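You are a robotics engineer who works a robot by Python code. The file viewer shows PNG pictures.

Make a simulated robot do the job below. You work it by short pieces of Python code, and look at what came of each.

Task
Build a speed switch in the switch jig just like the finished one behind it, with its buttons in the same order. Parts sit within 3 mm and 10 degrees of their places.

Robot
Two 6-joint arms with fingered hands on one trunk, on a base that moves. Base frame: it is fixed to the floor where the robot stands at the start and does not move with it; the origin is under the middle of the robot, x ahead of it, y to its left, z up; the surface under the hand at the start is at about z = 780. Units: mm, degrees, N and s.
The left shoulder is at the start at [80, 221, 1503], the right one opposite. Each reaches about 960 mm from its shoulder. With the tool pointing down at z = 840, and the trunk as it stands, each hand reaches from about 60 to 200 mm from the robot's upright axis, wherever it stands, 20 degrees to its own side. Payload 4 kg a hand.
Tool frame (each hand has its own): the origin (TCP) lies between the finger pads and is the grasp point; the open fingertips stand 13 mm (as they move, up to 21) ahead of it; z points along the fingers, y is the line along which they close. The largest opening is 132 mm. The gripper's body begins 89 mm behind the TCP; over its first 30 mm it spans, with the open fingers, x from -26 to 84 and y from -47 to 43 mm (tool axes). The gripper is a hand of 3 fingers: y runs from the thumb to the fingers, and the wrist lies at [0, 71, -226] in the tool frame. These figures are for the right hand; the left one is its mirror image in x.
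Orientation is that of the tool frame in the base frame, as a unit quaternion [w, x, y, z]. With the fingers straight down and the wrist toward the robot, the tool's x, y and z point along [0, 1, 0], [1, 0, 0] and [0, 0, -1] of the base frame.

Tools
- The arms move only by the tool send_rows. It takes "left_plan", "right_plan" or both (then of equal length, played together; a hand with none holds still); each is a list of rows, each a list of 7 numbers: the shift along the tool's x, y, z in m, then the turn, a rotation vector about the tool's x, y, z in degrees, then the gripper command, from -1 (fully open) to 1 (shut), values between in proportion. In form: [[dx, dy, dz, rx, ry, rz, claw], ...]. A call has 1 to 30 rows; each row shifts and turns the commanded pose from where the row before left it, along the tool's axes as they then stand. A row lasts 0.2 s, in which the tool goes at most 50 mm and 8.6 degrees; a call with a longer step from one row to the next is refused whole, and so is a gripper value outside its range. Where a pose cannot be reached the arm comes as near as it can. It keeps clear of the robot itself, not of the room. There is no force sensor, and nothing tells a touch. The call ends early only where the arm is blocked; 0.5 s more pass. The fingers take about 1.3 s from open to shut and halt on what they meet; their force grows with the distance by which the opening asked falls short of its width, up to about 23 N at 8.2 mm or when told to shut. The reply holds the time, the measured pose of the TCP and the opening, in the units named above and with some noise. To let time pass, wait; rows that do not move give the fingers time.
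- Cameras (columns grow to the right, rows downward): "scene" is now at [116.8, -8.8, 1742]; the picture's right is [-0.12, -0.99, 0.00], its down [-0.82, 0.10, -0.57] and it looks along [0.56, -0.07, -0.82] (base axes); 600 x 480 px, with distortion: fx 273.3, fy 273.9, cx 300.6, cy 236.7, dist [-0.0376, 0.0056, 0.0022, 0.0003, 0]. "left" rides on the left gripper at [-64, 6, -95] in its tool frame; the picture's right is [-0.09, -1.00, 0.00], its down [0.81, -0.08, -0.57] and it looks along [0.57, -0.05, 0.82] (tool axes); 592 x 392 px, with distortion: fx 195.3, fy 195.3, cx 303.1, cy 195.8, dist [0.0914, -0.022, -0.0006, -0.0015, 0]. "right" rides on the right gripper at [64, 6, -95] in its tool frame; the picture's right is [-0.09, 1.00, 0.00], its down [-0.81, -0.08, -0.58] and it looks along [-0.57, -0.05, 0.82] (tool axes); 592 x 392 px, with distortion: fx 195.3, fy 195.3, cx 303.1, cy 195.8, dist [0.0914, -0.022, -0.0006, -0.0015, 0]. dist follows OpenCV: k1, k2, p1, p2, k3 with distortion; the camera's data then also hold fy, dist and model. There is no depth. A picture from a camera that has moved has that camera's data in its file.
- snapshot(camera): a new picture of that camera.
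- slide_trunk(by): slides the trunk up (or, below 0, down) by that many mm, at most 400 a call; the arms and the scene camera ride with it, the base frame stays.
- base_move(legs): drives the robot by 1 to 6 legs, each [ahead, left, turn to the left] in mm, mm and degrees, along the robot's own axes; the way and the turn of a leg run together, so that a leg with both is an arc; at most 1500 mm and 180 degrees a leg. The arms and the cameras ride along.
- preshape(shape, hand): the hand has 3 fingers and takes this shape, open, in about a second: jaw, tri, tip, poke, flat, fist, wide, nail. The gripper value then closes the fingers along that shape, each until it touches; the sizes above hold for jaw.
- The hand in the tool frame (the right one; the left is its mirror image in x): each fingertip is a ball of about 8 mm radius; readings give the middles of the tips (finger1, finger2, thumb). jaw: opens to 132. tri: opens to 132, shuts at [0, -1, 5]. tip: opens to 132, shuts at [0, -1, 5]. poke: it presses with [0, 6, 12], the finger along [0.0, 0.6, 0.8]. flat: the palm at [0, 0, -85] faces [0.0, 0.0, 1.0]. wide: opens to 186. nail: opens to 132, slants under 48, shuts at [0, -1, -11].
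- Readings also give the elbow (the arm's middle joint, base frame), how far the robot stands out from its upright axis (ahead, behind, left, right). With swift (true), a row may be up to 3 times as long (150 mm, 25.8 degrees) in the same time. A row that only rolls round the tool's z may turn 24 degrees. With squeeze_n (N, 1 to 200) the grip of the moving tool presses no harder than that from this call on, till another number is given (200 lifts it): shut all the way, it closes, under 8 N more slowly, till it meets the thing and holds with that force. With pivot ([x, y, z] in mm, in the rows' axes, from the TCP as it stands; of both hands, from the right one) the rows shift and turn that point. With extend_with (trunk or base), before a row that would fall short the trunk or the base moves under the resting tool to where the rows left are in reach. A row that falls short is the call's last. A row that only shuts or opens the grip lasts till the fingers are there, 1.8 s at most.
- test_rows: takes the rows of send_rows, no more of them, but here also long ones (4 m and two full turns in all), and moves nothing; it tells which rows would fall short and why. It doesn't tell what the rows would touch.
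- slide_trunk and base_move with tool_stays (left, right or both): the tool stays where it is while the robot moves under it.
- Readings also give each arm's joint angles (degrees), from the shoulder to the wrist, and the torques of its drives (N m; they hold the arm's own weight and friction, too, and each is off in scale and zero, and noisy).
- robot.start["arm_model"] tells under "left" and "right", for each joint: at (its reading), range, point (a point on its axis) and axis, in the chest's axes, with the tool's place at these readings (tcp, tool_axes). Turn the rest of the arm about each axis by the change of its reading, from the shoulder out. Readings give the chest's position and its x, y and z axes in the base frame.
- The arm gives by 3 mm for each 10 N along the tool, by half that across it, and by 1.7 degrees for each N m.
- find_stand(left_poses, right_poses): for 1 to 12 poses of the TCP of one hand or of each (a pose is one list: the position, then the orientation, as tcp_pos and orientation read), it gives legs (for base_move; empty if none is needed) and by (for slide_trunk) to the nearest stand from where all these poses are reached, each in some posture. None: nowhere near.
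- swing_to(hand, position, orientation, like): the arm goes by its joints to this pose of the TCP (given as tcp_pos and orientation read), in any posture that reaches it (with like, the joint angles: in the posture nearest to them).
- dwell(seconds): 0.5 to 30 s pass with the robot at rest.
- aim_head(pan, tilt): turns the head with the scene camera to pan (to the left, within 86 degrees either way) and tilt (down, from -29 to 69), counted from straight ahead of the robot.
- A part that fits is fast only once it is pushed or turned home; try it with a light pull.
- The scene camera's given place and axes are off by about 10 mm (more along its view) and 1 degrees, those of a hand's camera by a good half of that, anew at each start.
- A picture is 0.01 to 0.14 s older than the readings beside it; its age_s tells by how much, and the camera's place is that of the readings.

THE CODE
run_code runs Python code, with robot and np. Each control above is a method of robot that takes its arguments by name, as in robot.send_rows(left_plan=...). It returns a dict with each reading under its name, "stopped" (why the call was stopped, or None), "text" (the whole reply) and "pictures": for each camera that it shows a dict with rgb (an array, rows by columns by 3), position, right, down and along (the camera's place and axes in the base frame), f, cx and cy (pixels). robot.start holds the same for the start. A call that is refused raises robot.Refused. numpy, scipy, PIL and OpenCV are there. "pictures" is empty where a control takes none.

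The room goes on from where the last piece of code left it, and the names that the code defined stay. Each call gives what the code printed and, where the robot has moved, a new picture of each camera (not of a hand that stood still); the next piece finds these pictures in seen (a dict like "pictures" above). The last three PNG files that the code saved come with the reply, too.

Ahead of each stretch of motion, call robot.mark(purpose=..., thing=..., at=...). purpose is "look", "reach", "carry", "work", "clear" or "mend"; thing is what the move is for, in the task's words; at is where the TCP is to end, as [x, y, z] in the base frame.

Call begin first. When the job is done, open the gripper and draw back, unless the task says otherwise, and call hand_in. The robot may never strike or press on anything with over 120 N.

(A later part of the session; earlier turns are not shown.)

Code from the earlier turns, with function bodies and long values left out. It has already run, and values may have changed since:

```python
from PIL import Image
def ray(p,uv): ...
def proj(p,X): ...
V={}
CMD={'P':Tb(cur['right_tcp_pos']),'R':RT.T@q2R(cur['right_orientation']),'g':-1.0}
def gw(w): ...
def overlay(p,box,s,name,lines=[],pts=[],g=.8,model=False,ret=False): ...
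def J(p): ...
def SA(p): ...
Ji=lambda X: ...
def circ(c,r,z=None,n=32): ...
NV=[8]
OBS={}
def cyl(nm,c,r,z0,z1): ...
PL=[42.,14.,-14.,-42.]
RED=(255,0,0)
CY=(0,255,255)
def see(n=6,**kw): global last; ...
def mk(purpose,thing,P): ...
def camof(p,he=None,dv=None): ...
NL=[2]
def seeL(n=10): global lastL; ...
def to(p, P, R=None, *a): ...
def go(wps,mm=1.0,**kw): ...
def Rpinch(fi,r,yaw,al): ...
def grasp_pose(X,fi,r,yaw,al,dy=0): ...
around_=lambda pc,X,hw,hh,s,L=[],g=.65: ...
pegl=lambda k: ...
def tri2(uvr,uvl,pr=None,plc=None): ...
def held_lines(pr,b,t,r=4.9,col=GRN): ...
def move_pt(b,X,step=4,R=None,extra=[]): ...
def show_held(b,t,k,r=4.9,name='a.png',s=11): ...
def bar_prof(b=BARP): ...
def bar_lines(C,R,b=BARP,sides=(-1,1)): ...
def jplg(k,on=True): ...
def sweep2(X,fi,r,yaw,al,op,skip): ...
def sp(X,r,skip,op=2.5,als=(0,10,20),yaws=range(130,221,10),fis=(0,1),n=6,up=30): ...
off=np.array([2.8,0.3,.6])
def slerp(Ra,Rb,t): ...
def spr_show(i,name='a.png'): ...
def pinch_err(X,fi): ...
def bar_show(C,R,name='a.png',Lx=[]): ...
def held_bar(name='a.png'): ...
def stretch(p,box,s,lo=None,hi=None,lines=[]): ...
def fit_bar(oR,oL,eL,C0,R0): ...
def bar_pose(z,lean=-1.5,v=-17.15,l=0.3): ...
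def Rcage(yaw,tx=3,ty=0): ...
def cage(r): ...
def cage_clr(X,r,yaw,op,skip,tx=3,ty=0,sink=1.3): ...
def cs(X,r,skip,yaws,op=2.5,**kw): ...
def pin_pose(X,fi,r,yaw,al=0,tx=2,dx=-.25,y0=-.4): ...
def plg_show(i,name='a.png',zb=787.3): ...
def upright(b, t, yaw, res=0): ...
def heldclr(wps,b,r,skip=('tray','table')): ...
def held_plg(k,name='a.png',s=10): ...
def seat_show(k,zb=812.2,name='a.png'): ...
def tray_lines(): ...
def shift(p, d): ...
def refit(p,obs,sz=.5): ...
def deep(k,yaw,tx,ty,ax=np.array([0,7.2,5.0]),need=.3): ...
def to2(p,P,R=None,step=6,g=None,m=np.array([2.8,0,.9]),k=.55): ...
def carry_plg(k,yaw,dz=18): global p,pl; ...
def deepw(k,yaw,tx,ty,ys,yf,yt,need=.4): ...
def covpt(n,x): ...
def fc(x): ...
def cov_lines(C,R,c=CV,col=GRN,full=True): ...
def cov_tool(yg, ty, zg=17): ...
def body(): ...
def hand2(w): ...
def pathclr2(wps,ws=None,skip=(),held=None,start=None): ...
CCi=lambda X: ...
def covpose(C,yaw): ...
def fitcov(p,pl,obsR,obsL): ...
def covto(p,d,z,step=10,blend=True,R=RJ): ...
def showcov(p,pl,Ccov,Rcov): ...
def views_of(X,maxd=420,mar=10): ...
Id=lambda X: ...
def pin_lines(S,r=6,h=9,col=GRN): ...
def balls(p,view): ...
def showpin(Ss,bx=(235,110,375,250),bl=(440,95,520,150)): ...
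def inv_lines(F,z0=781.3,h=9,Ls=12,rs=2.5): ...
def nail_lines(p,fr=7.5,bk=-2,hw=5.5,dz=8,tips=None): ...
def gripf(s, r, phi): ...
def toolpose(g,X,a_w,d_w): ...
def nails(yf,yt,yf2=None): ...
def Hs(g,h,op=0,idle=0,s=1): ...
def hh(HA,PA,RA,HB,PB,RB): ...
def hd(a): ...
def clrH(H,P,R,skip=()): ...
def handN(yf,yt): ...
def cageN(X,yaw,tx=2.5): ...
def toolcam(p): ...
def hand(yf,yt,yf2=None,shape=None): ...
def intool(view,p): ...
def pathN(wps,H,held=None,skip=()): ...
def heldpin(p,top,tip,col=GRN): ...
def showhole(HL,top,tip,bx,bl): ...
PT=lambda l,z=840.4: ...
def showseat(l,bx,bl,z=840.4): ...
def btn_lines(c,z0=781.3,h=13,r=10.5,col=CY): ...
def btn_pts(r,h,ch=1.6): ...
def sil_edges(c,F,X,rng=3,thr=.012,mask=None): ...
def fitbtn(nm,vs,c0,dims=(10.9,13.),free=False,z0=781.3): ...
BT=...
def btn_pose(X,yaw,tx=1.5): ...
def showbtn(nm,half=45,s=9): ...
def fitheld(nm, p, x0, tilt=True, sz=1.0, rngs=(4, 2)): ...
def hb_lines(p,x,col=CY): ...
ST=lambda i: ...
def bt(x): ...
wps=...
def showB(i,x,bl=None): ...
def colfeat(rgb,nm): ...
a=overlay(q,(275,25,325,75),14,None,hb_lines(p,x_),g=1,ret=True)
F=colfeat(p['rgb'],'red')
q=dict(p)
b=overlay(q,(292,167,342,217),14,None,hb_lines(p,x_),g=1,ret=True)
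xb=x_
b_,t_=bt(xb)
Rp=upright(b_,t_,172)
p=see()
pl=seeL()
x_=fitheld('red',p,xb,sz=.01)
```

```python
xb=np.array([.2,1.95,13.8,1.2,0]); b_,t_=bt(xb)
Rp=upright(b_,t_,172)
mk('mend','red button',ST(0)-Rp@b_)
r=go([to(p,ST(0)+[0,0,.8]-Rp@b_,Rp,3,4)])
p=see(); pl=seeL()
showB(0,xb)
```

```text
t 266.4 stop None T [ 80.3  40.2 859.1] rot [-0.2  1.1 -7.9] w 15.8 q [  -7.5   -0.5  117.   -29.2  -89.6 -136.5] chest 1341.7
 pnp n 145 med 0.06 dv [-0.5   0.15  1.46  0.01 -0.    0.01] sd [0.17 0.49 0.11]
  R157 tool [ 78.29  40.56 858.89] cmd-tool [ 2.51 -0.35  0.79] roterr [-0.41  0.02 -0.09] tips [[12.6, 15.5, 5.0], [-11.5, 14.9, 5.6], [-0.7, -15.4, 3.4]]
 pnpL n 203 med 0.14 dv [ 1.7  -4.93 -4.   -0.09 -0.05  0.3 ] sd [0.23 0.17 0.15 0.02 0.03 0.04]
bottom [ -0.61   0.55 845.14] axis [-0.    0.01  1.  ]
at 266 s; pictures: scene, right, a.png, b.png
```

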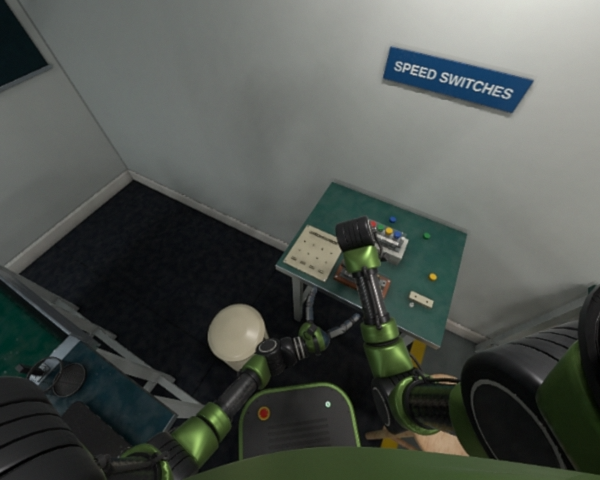

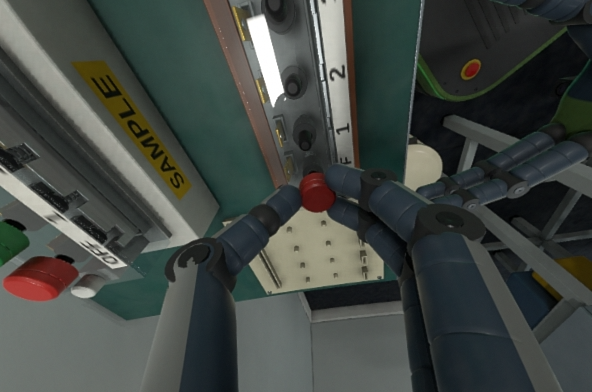

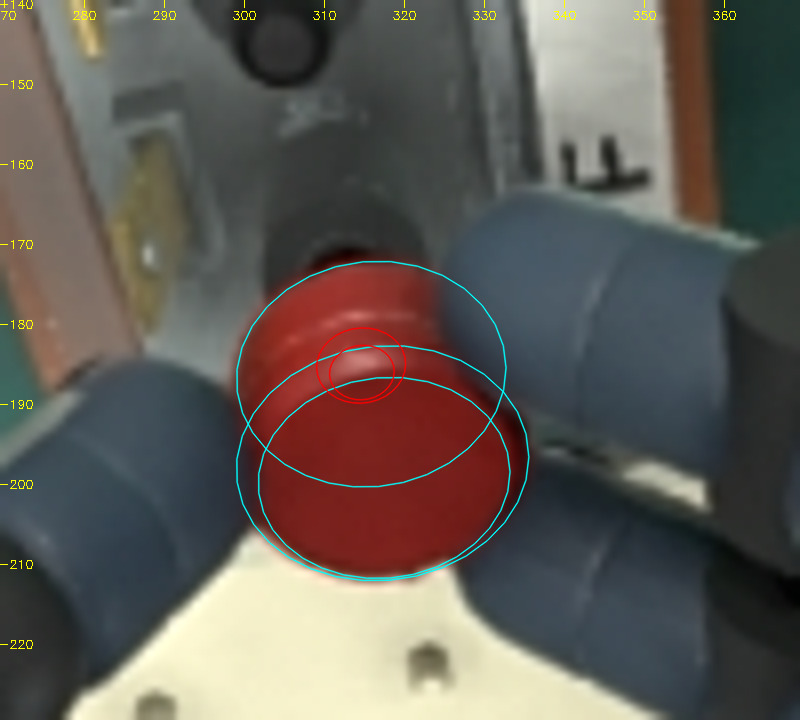

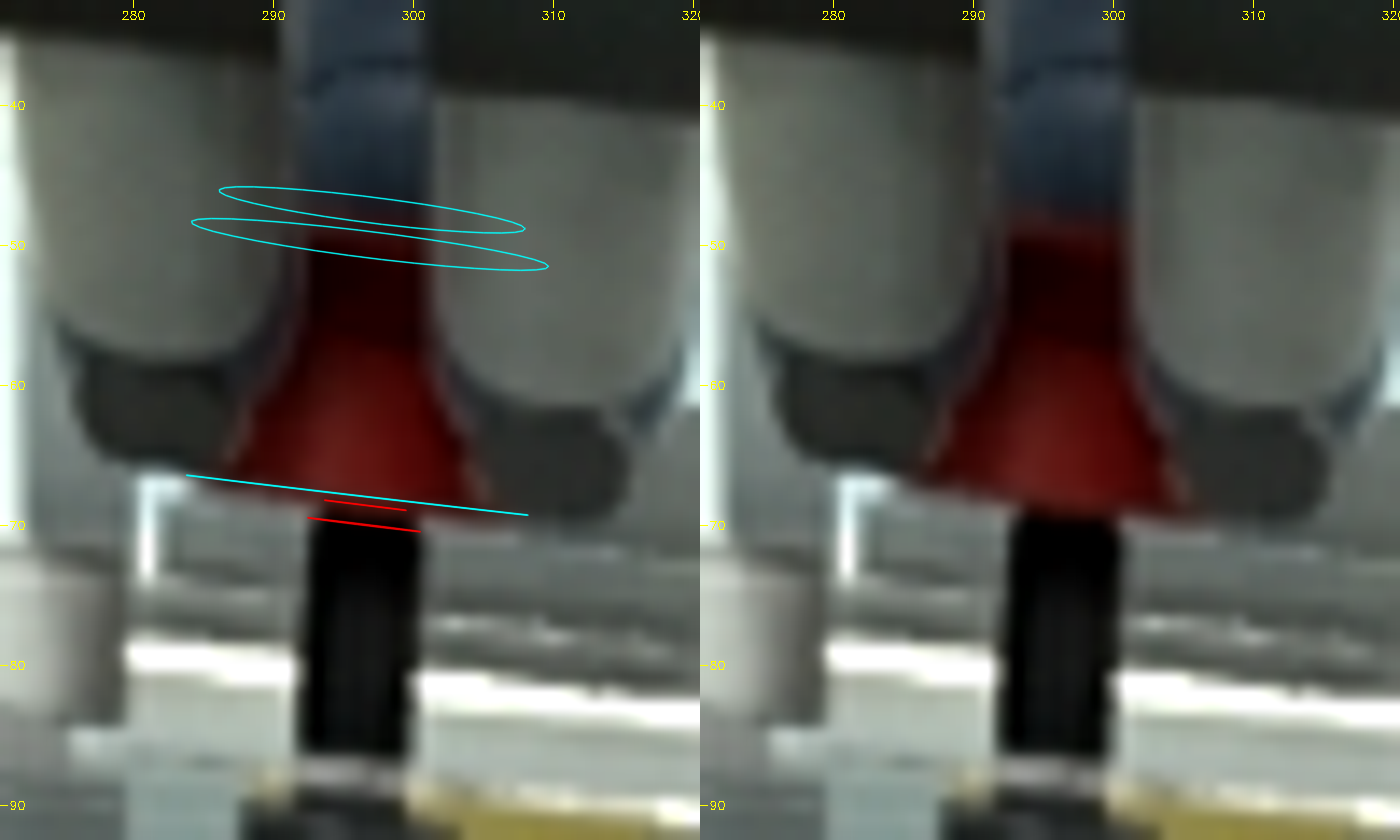

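```python
mk('carry','red button',CMD['P']-off+[0,0,-7])
P1=CMD['P']+[.5,-.3,0]
r=go([(P1+[0,0,-1],None,None,1.5),(P1+[0,0,-6],None,None,1.7)])
p=see(); pl=seeL()
showB(0,xb)
```

```text
t 267.5 stop None T [ 80.2  38.6 853.6] rot [-0.2  1.1 -7.9] w 15.8 q [  -7.5   -0.8  116.4  -29.1  -88.8 -136. ] chest 1341.6
 pnp n 142 med 0.09 dv [-0.22 -0.11 -0.26 -0.04 -0.01  0.06] sd [0.17 0.48 0.11]
  R158 tool [ 78.26  40.45 853.52] cmd-tool [ 3.05 -0.54  0.16] roterr [-0.36  0.03 -0.13] tips [[12.6, 15.5, 5.0], [-11.5, 14.9, 5.6], [-0.7, -15.4, 3.4]]
 pnpL n 211 med 0.16 dv [ 1.71 -4.79 -4.04 -0.11 -0.04  0.31] sd [0.23 0.17 0.15 0.02 0.03 0.04]
bottom [ -0.64   0.45 839.76] axis [-0.    0.01  1.  ]
at 267 s; pictures: scene, right, a.png, b.png
```

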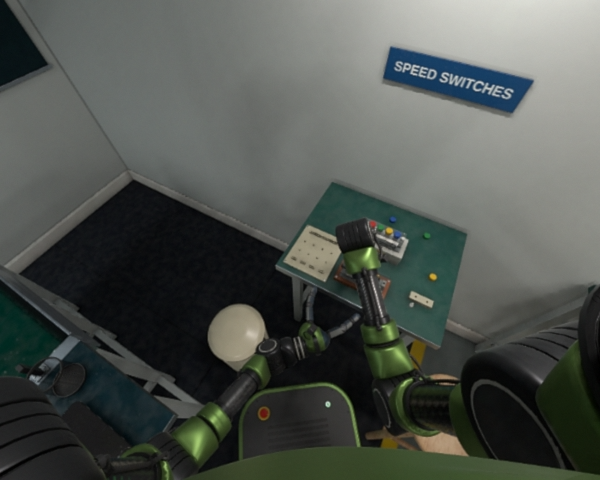

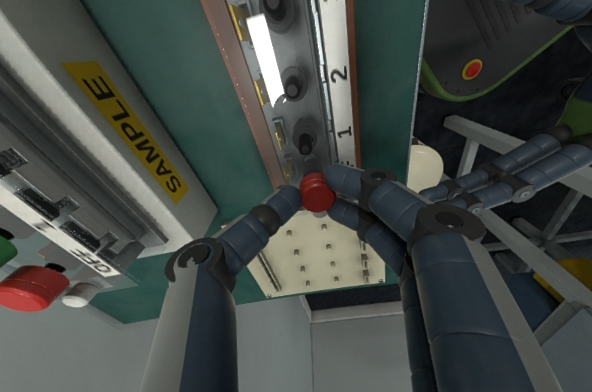

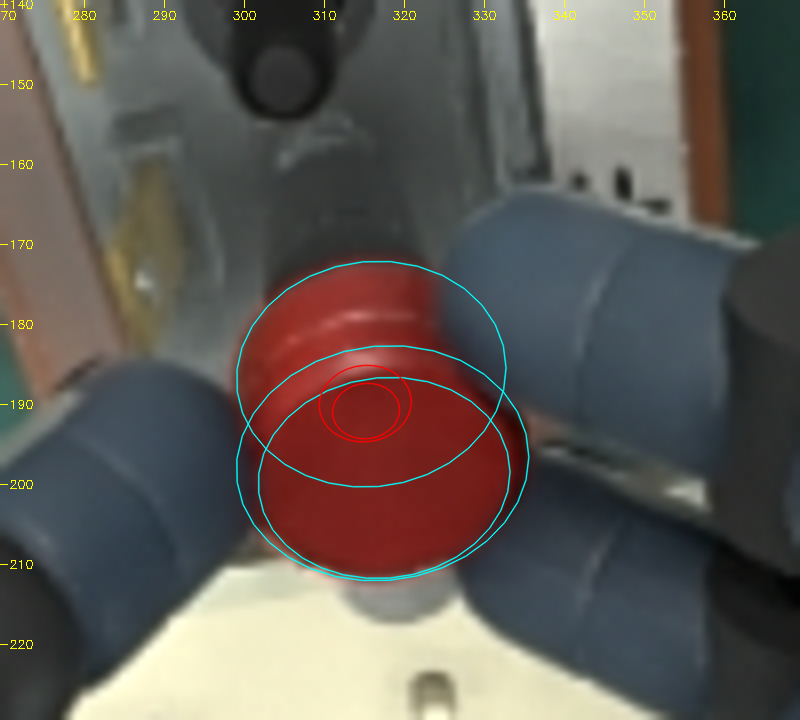

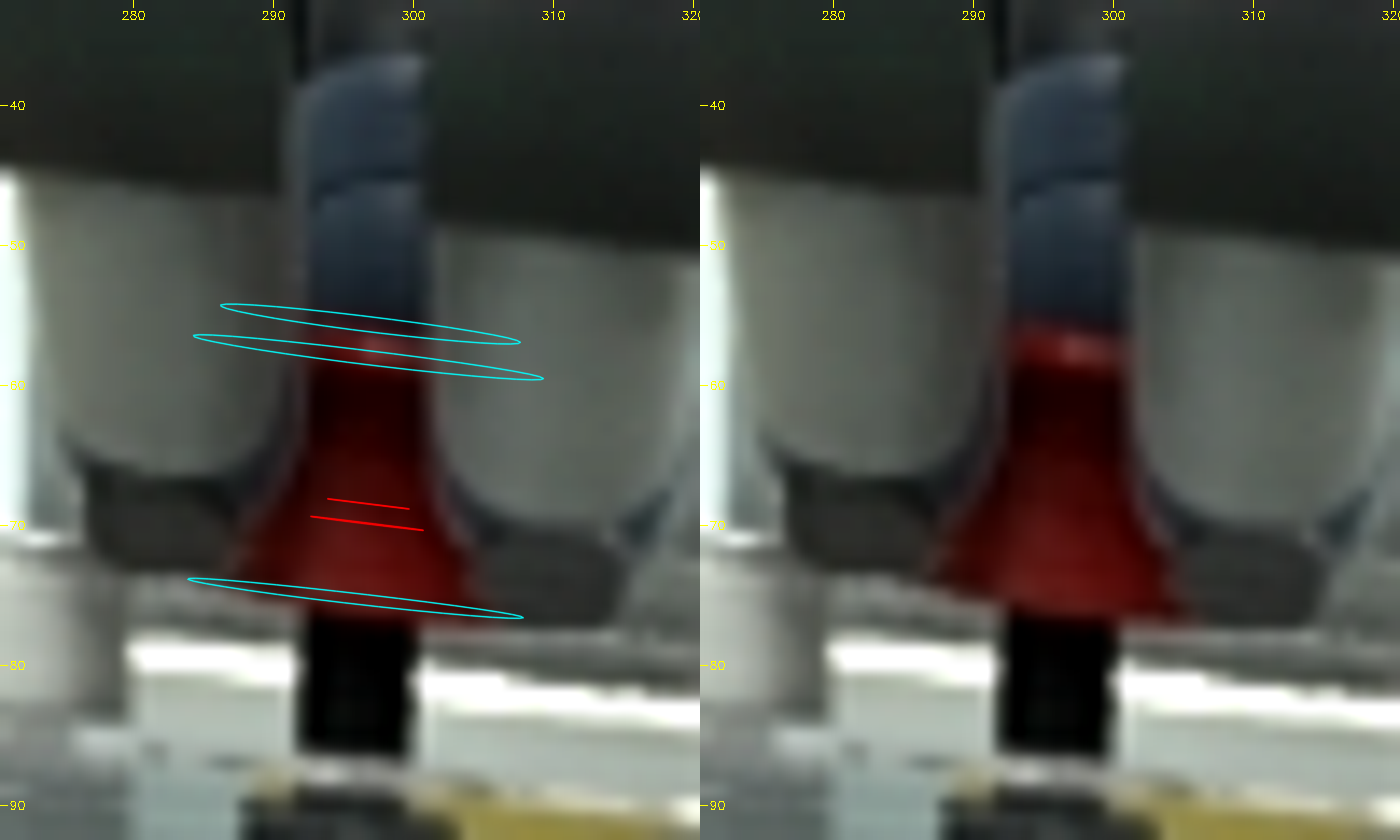

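```python
mk('work','red button',CMD['P']-off+[0,0,-3.5])
r=go([(CMD['P']+[0,0,-3.6],None,None,1.3)])
p=see(); pl=seeL()
showB(0,xb)
Image.fromarray(np.concatenate([stretch(V['L%d'%(NL[0]-2)],(275,60,335,125),11,lo=0,hi=130),stretch(pl,(275,60,335,125),11,lo=0,hi=130)],1)).save('c.png')
```

```text
t 268.2 stop None T [ 81.2  39.8 850.9] rot [-0.1  1.1 -7.9] w 15.8 q [  -7.4   -0.8  115.9  -29.1  -88.2 -135.8] chest 1341.7
 pnp n 143 med 0.07 dv [ 0.59  0.22  1.45  0.03 -0.05  0.02] sd [0.16 0.42 0.1 ]
  R159 tool [ 79.16  40.83 850.38] cmd-tool [ 2.14 -0.92 -0.3 ] roterr [-0.34 -0.06 -0.09] tips [[12.6, 15.5, 5.0], [-11.5, 14.9, 5.6], [-0.7, -15.4, 3.4]]
 pnpL n 202 med 0.15 dv [ 1.71 -4.77 -3.99 -0.1  -0.03  0.32] sd [0.23 0.17 0.15 0.02 0.03 0.04]
bottom [  0.27   0.84 836.62] axis [-0.  0.  1.]
at 268 s; pictures: scene, right, a.png, b.png, c.png
```

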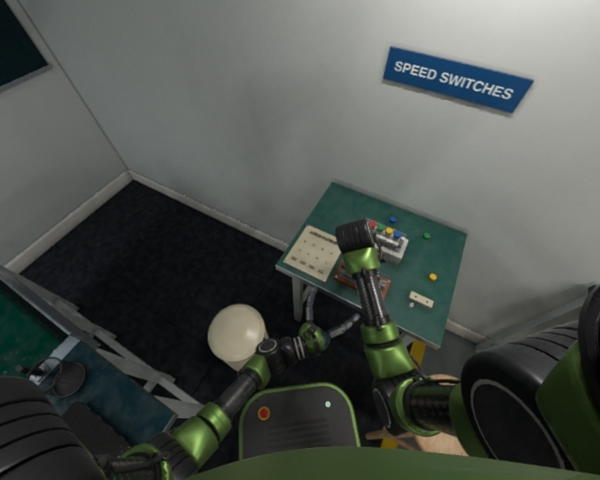

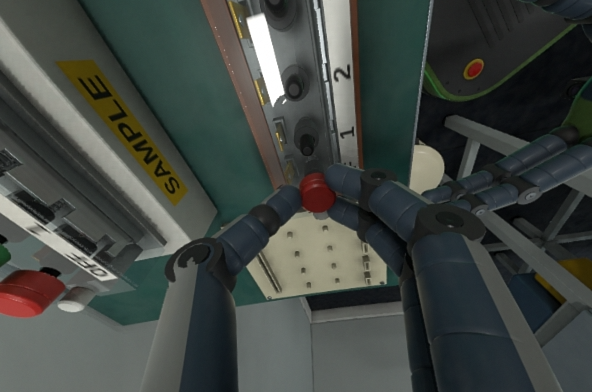

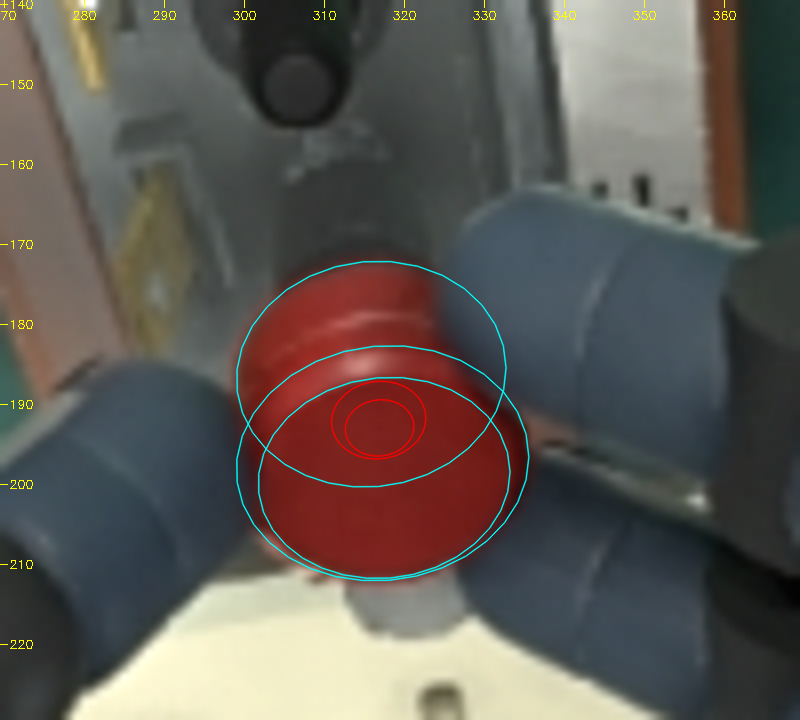

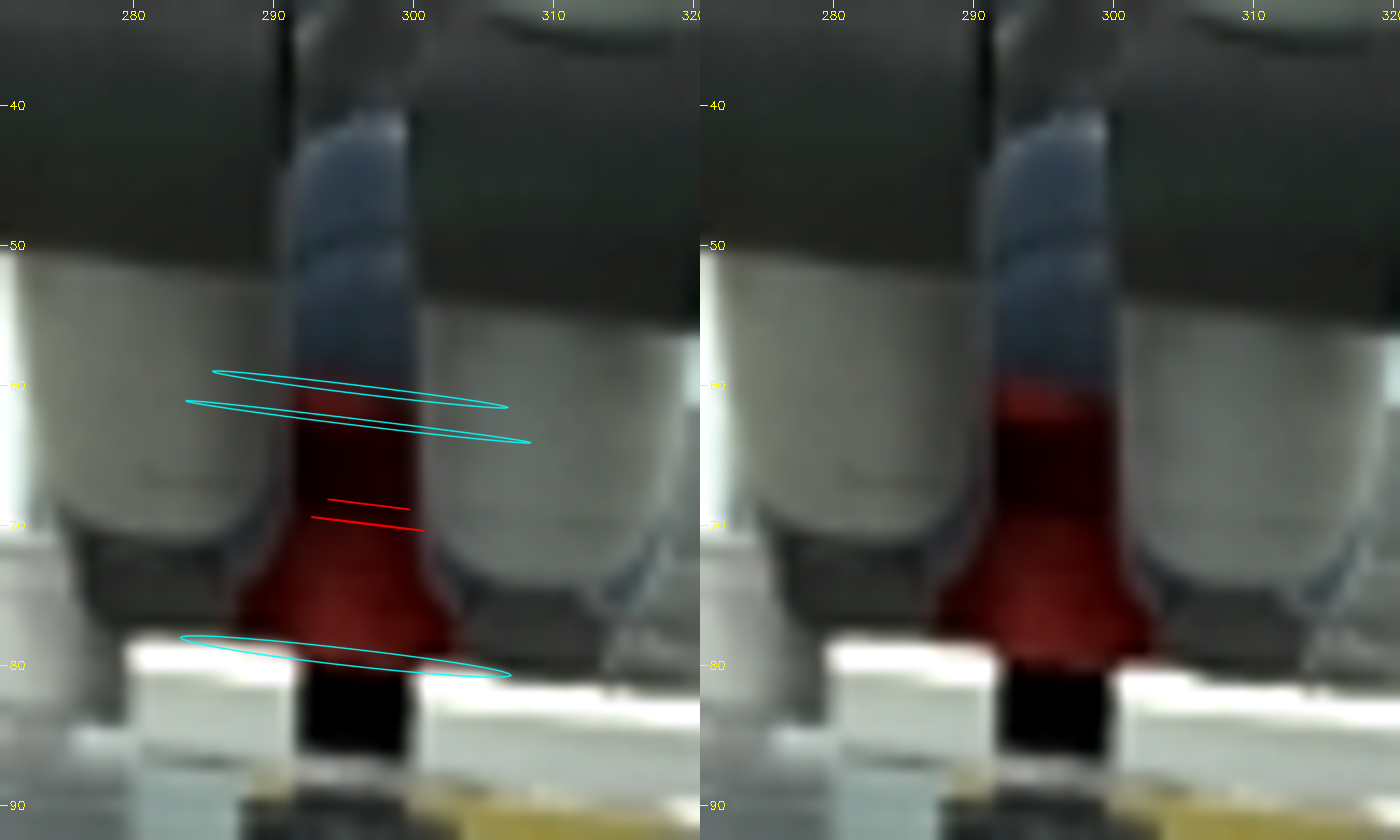

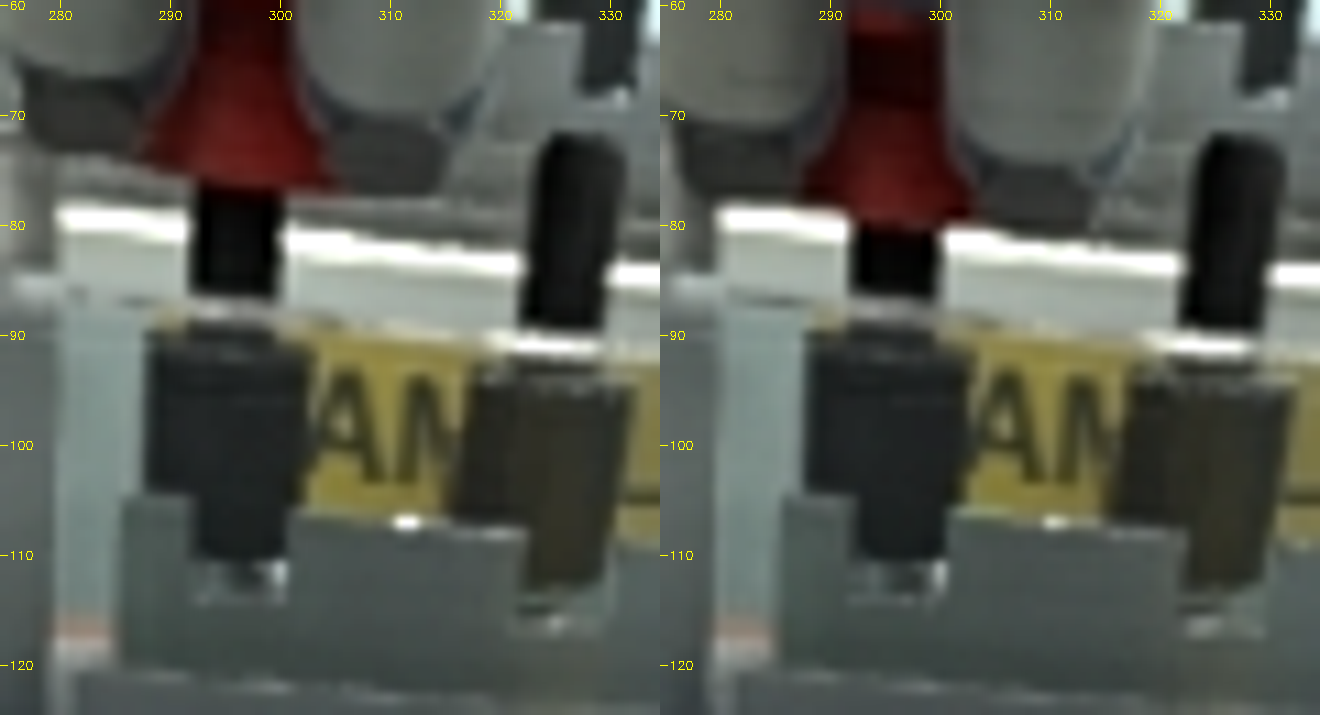

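```python
RB=10.9; cB,yfB,ytB=cage(RB)
cyl('jb0',ST(0)[:2],RB,836.5,850.5)
mk('clear','red button',CMD['P']-off+[0,0,20])
r=go([(None,None,gw(27),30),(CMD['P']+[0,0,10],None,None,10)])
Pg,Rg=btn_pose(np.r_[BT['green'],791.3],157)
mk('reach','green button',Pg)
wps=[(CMD['P']+[3,-3,18],None,None,18),(np.array([125,-40,895.]),slerp(CMD['R'],Rg,.3),gw(30),38),(np.array([200,-128,890.]),slerp(CMD['R'],Rg,.6),None,42),(np.array([305,-148,865.]),Rg,None,42),(Pg+off+[-6,0,42],None,None,26),(Pg+off+[0,0,24],None,None,12)]
pathclr2(wps)
```

```text
t 269.8 stop None T [ 82.1  39.1 859.9] rot [-0.1  1.1 -8. ] w 26.7 q [  -7.4   -0.3  117.   -29.1  -89.5 -136.6] chest 1341.6
15 clear 9:jb0 16 20 33 41 26 27 36 32 34 44 43 31 23 16
 margin [24, 23, 23, 23, 24, 22, 19, 17, 18, 20, 22, 23, 24, 25, 25]
at 270 s; pictures: scene, right
```

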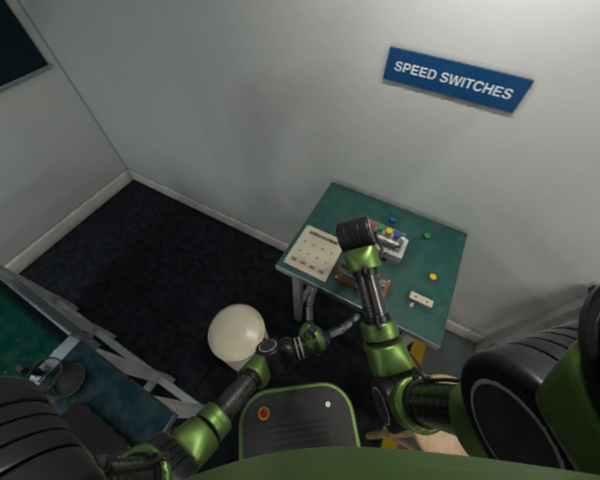

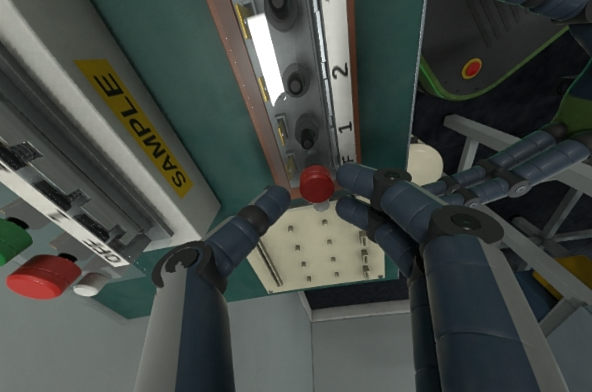

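```python
r=go(wps)
p=see(); pl=seeL()
x=fitbtn('green',['R%d'%(NV[0]-1)],BT['green'],dims=(10.8,13.7))
showbtn('green',55)
def sbl(c,z0,col=CY): return [(circ(np.r_[c[:2],z0+z],r_),col) for z,r_ in ((0,10.9),(13.7,9.3))]
L=sbl(ST(0),836.7)+sum([sbl(SA((0,l,0)),872.5,RED) for l in PL],[])
Image.fromarray(np.concatenate([stretch(pl,(255,15,425,115),8,lines=L),stretch(pl,(255,15,425,115),8)],0)).save('b.png')
```

```text
t 273.8 stop None T [ 353.7 -146.8  819. ] rot [  0.2   1.4 -23.1] w 29.3 q [  27.5   26.9   73.2  -20.3  -67.  -147. ] chest 1341.8
 pnp n 8 med 0.04 dv [ 0.    0.39  0.57  0.02  0.01 -0.01] sd [0.7  0.59 0.43]
  R160 tool [ 352.26 -144.73  819.48] cmd-tool [ 2.2  -0.78  0.76] roterr [-0.29 -0.01 -0.15] tips [[12.2, 22.6, 4.9], [-11.8, 22.8, 4.4], [0.0, -24.1, 3.5]]
 pnpL n 221 med 0.11 dv [ 1.84 -5.1  -4.   -0.12 -0.02  0.28] sd [0.23 0.16 0.15 0.02 0.03 0.04]
green [ 348.56 -145.22   10.8    13.7 ] 76 0.18
at 274 s; pictures: scene, right, a.png, b.png
```

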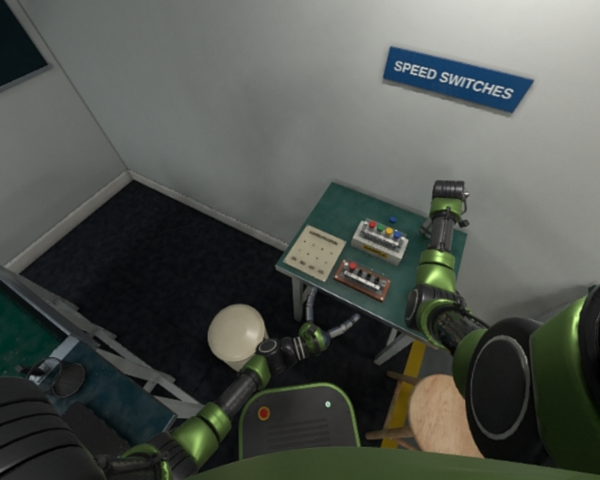

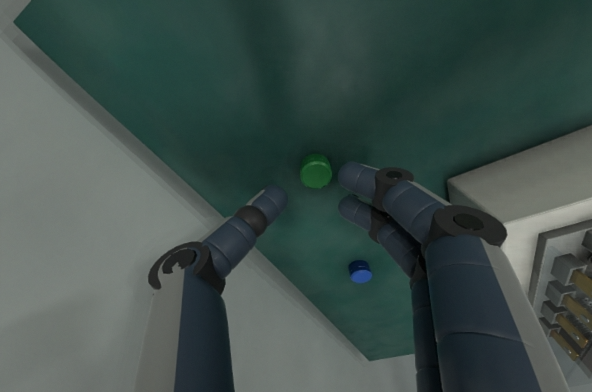

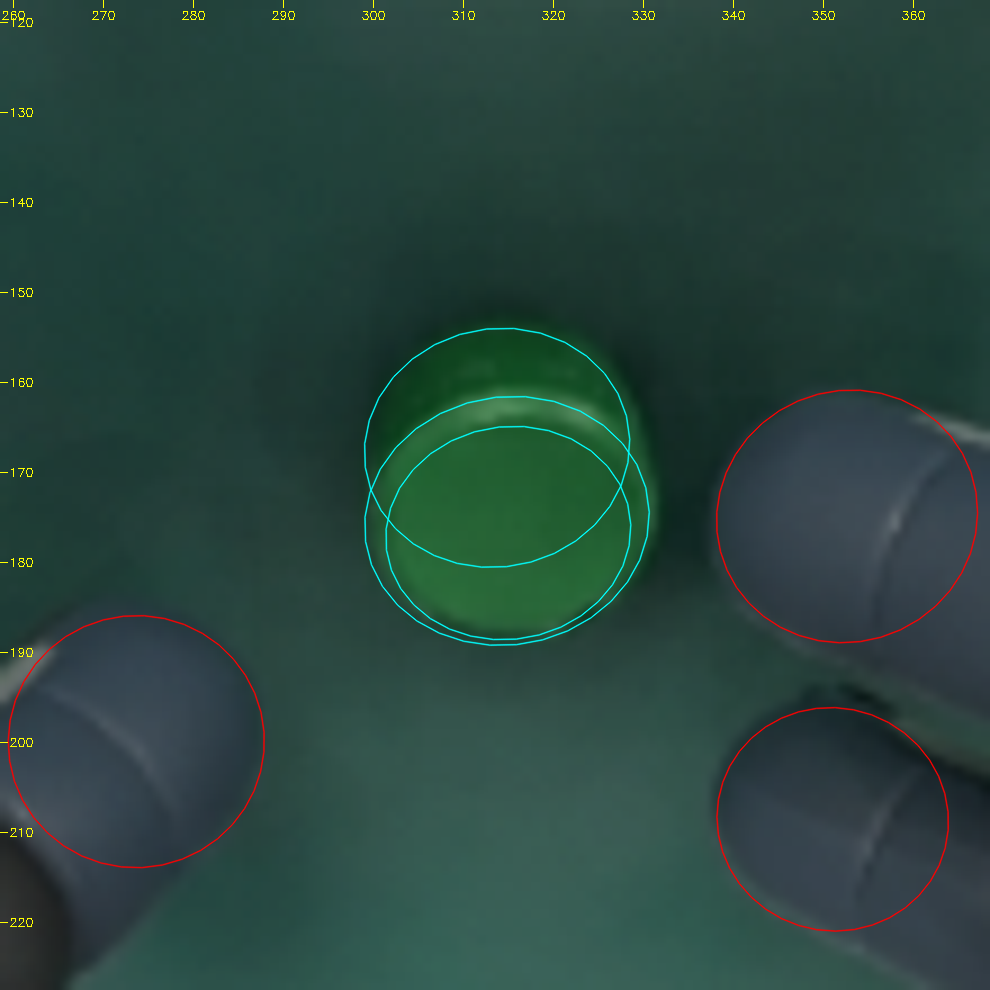

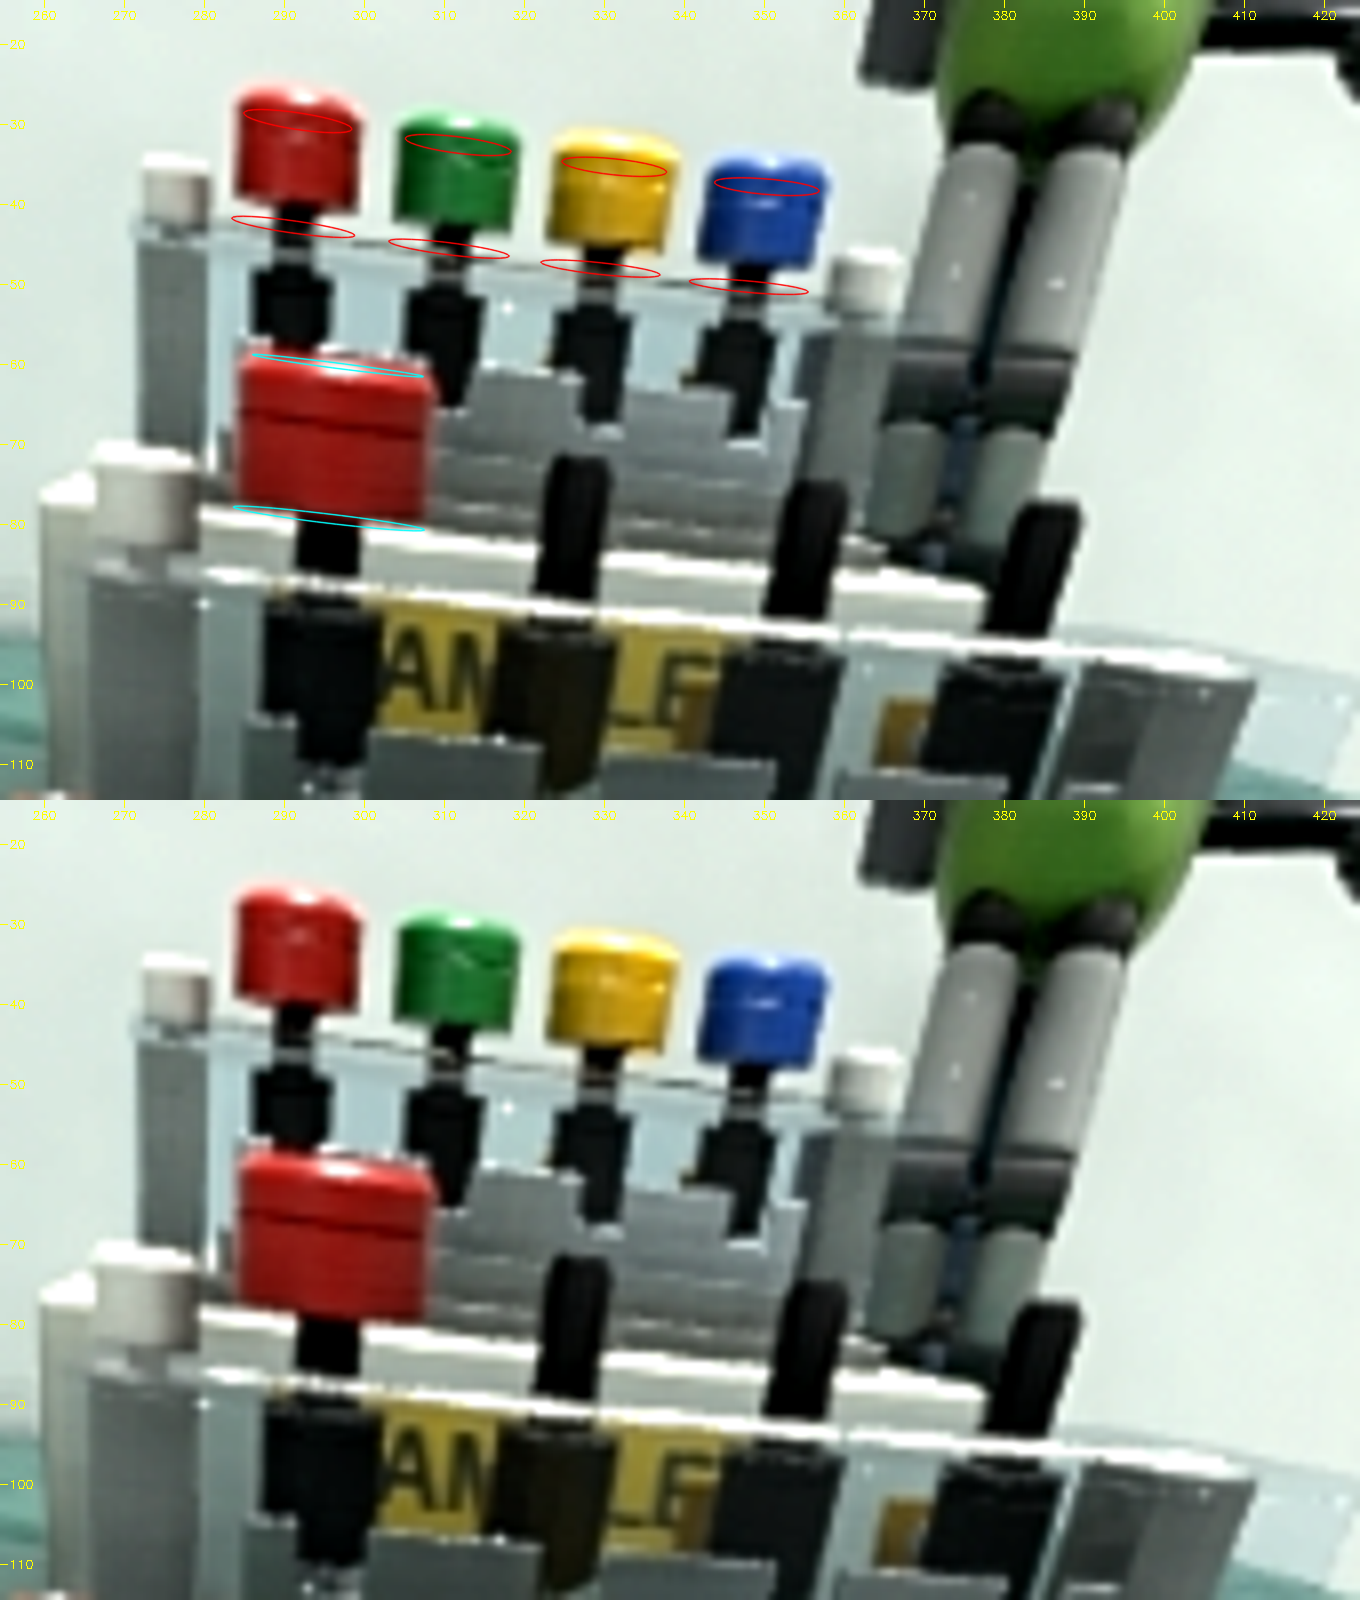

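```python
def zat(view,uv,X):
    c=camof(view); d=ray(c,np.array(uv,float))[0]; o=c['position']; t=np.linalg.norm((np.array(X)-o)[:2])/np.linalg.norm(d[:2]); return round(float(o[2]+t*d[2]),1)
Image.fromarray(np.concatenate([stretch(pl,(265,20,310,75),16,lo=0,hi=200),stretch(pl,(260,52,315,107),16,lo=0,hi=200)],1)).save('b.png')
BT['green']=x[:2]
Pg,Rg=btn_pose(np.r_[BT['green'],791.3],157)
r=go([to(p,Pg+[0,0,7],Rg,9),to(p,Pg,Rg,3.6)])
p=see()
x=fitbtn('green',['R%d'%(NV[0]-1)],BT['green'],dims=(10.8,13.7))
print('button in tool',p['R'].T@(np.r_[x[:2],791.3]-p['P']),cB)
showbtn('green',55)
```

```text
t 275.2 stop None T [ 351.3 -147.2  796.9] rot [  0.5   1.8 -23.1] w 29.3 q [  27.9   26.5   70.1  -20.2  -63.8 -146. ] chest 1341.8
numpy/_core/fromnumeric.py:3860: RuntimeWarning: Mean of empty slice.
  return _methods._mean(a, axis=axis, dtype=dtype,
numpy/_core/_methods.py:144: RuntimeWarning: invalid value encountered in scalar divide
  ret = ret.dtype.type(ret / rcount)
 pnp n 0 med nan dv [0. 0. 0. 0. 0. 0.] sd [0.7 0.7 0.7]
  R161 tool [ 351.39 -147.07  794.94] cmd-tool [1.52 0.15 1.46] roterr [ 0.01  0.32 -0.28] tips [[12.2, 22.6, 4.9], [-11.8, 22.8, 4.4], [0.0, -24.1, 3.5]]
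green [ 349.77 -146.77   10.75   13.7 ] 80 0.61
button in tool [0.36 1.48 3.69] [0.   2.23 4.4 ]
at 275 s; pictures: scene, right, b.png, a.png
```

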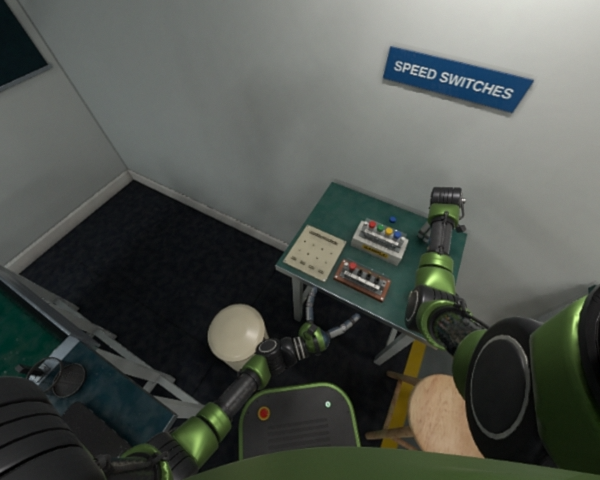

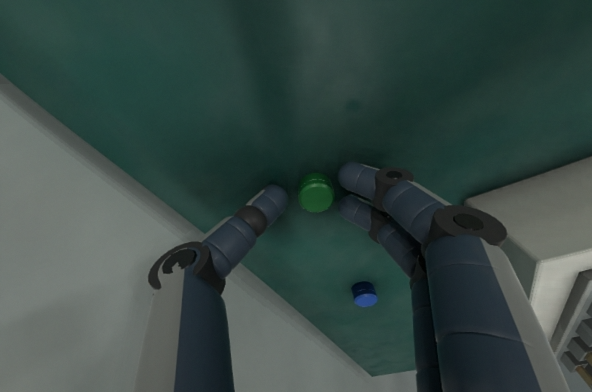

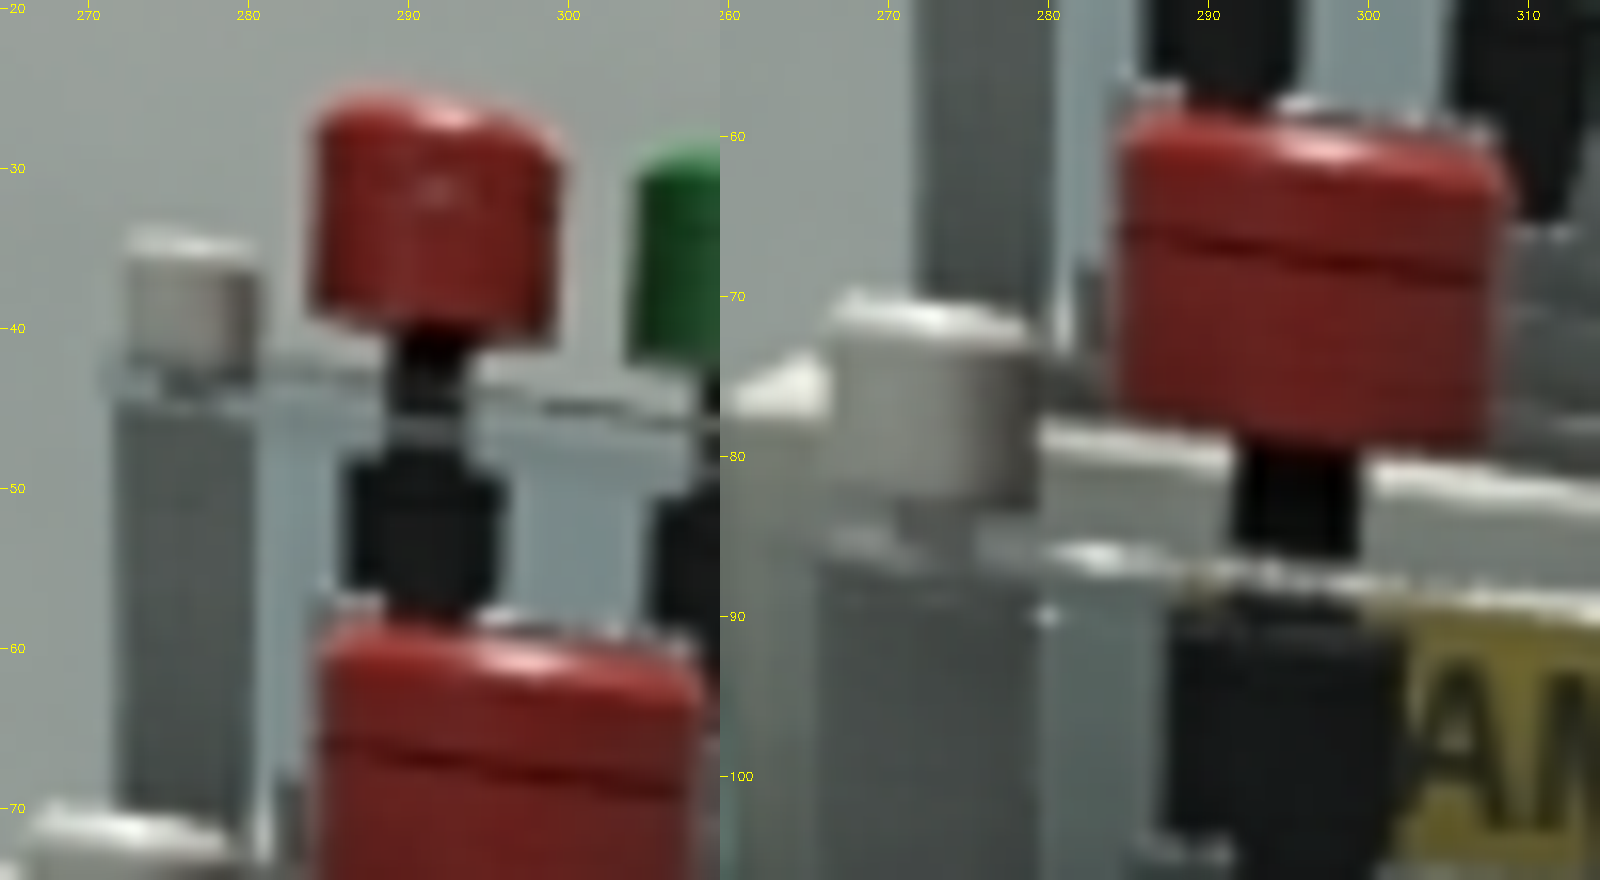

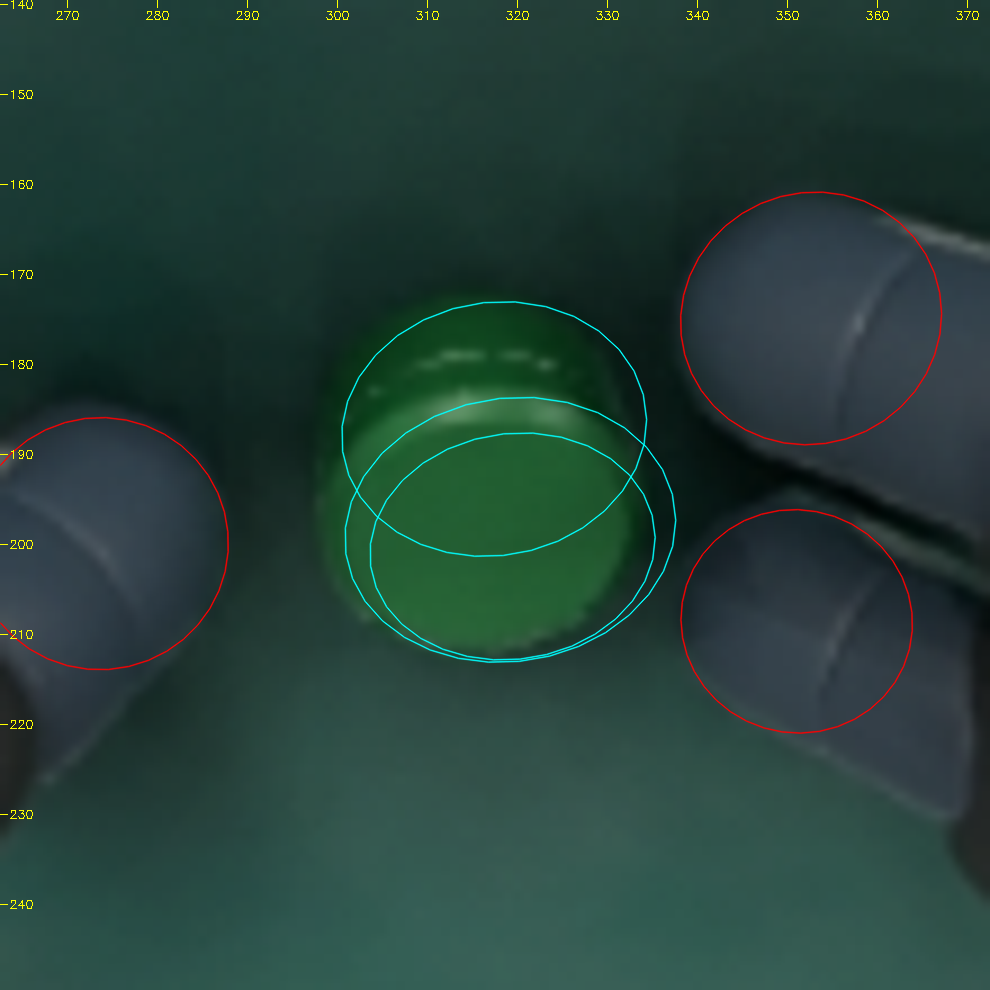

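```python
print('sample: button top,bottom, body top, pin top, post top',[zat(pl,uv,SA((0,l,0))) for uv,l in (((291.7,26.6),42),((291.3,40.3),42),((291,48.2),42),((276.5,34.7),63),((276,44.6),63))])
print('jig   :',[zat(pl,uv,J((0,l,0))) for uv,l in (((296.7,59.5),42),((295.7,78.8),42),((295,90.3),42),((273,70.8),63),((272.7,86),63))])
r=go([(CMD['P']+[.4,-.2,0],None,gw(20),30),(None,None,gw(11),30)],squeeze_n=5)
p=see()
b0=p['R'].T@(np.r_[BT['green'],781.3]-p['P']); print(b0)
OBS.pop('bgreen')
mk('carry','green button',ST(1)+[0,0,8])
r=go([(CMD['P']+[0,0,8],None,None,4),(CMD['P']+[-3,0,28],None,None,10)])
p=see()
xb=np.array([.2,1.95,14.0,1.2,0])
a=stretch(V['R%d'%(NV[0]-2)],(280,155,360,230),9,lo=0,hi=160,lines=hb_lines(V['R%d'%(NV[0]-2)],xb)); b=stretch(p,(280,155,360,230),9,lo=0,hi=160,lines=hb_lines(p,xb))
Image.fromarray(np.concatenate([a,b],1)).save('a.png')
```

```text
sample: button top,bottom, body top, pin top, post top [889.2, 875.3, 866.8, 878.7, 868.3]
jig   : [850.9, 837.1, 828.1, 840.9, 829.5]
t 276.9 stop None T [ 351.4 -147.1  797. ] rot [  0.5   1.8 -23.1] w 14.6 q [  27.8   26.5   70.1  -20.2  -63.8 -146. ] chest 1341.9
 pnp n 0 med nan dv [0. 0. 0. 0. 0. 0.] sd [0.7 0.7 0.7]
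  R162 tool [ 351.55 -146.92  795.04] cmd-tool [ 1.76 -0.21  1.36] roterr [-0.    0.3  -0.26] tips [[12.2, 14.1, 5.1], [-11.9, 14.7, 5.5], [-0.4, -16.2, 4.2]]
[-0.35  2.96 13.85]
t 278.4 stop None T [ 349.  -149.6  822.7] rot [  0.6   1.7 -23.1] w 14.9 q [  27.8   26.2   75.   -19.5  -68.2 -147.7] chest 1341.8
 pnp n 0 med nan dv [ 0. -0.  0.  0. -0.  0.] sd [0.7 0.7 0.7]
  R163 tool [ 347.89 -147.98  822.79] cmd-tool [2.42 0.86 1.61] roterr [ 0.03  0.28 -0.22] tips [[11.9, 14.3, 4.5], [-11.9, 14.7, 5.5], [0.2, -15.8, 3.2]]
at 278 s; pictures: scene, right, a.png
```

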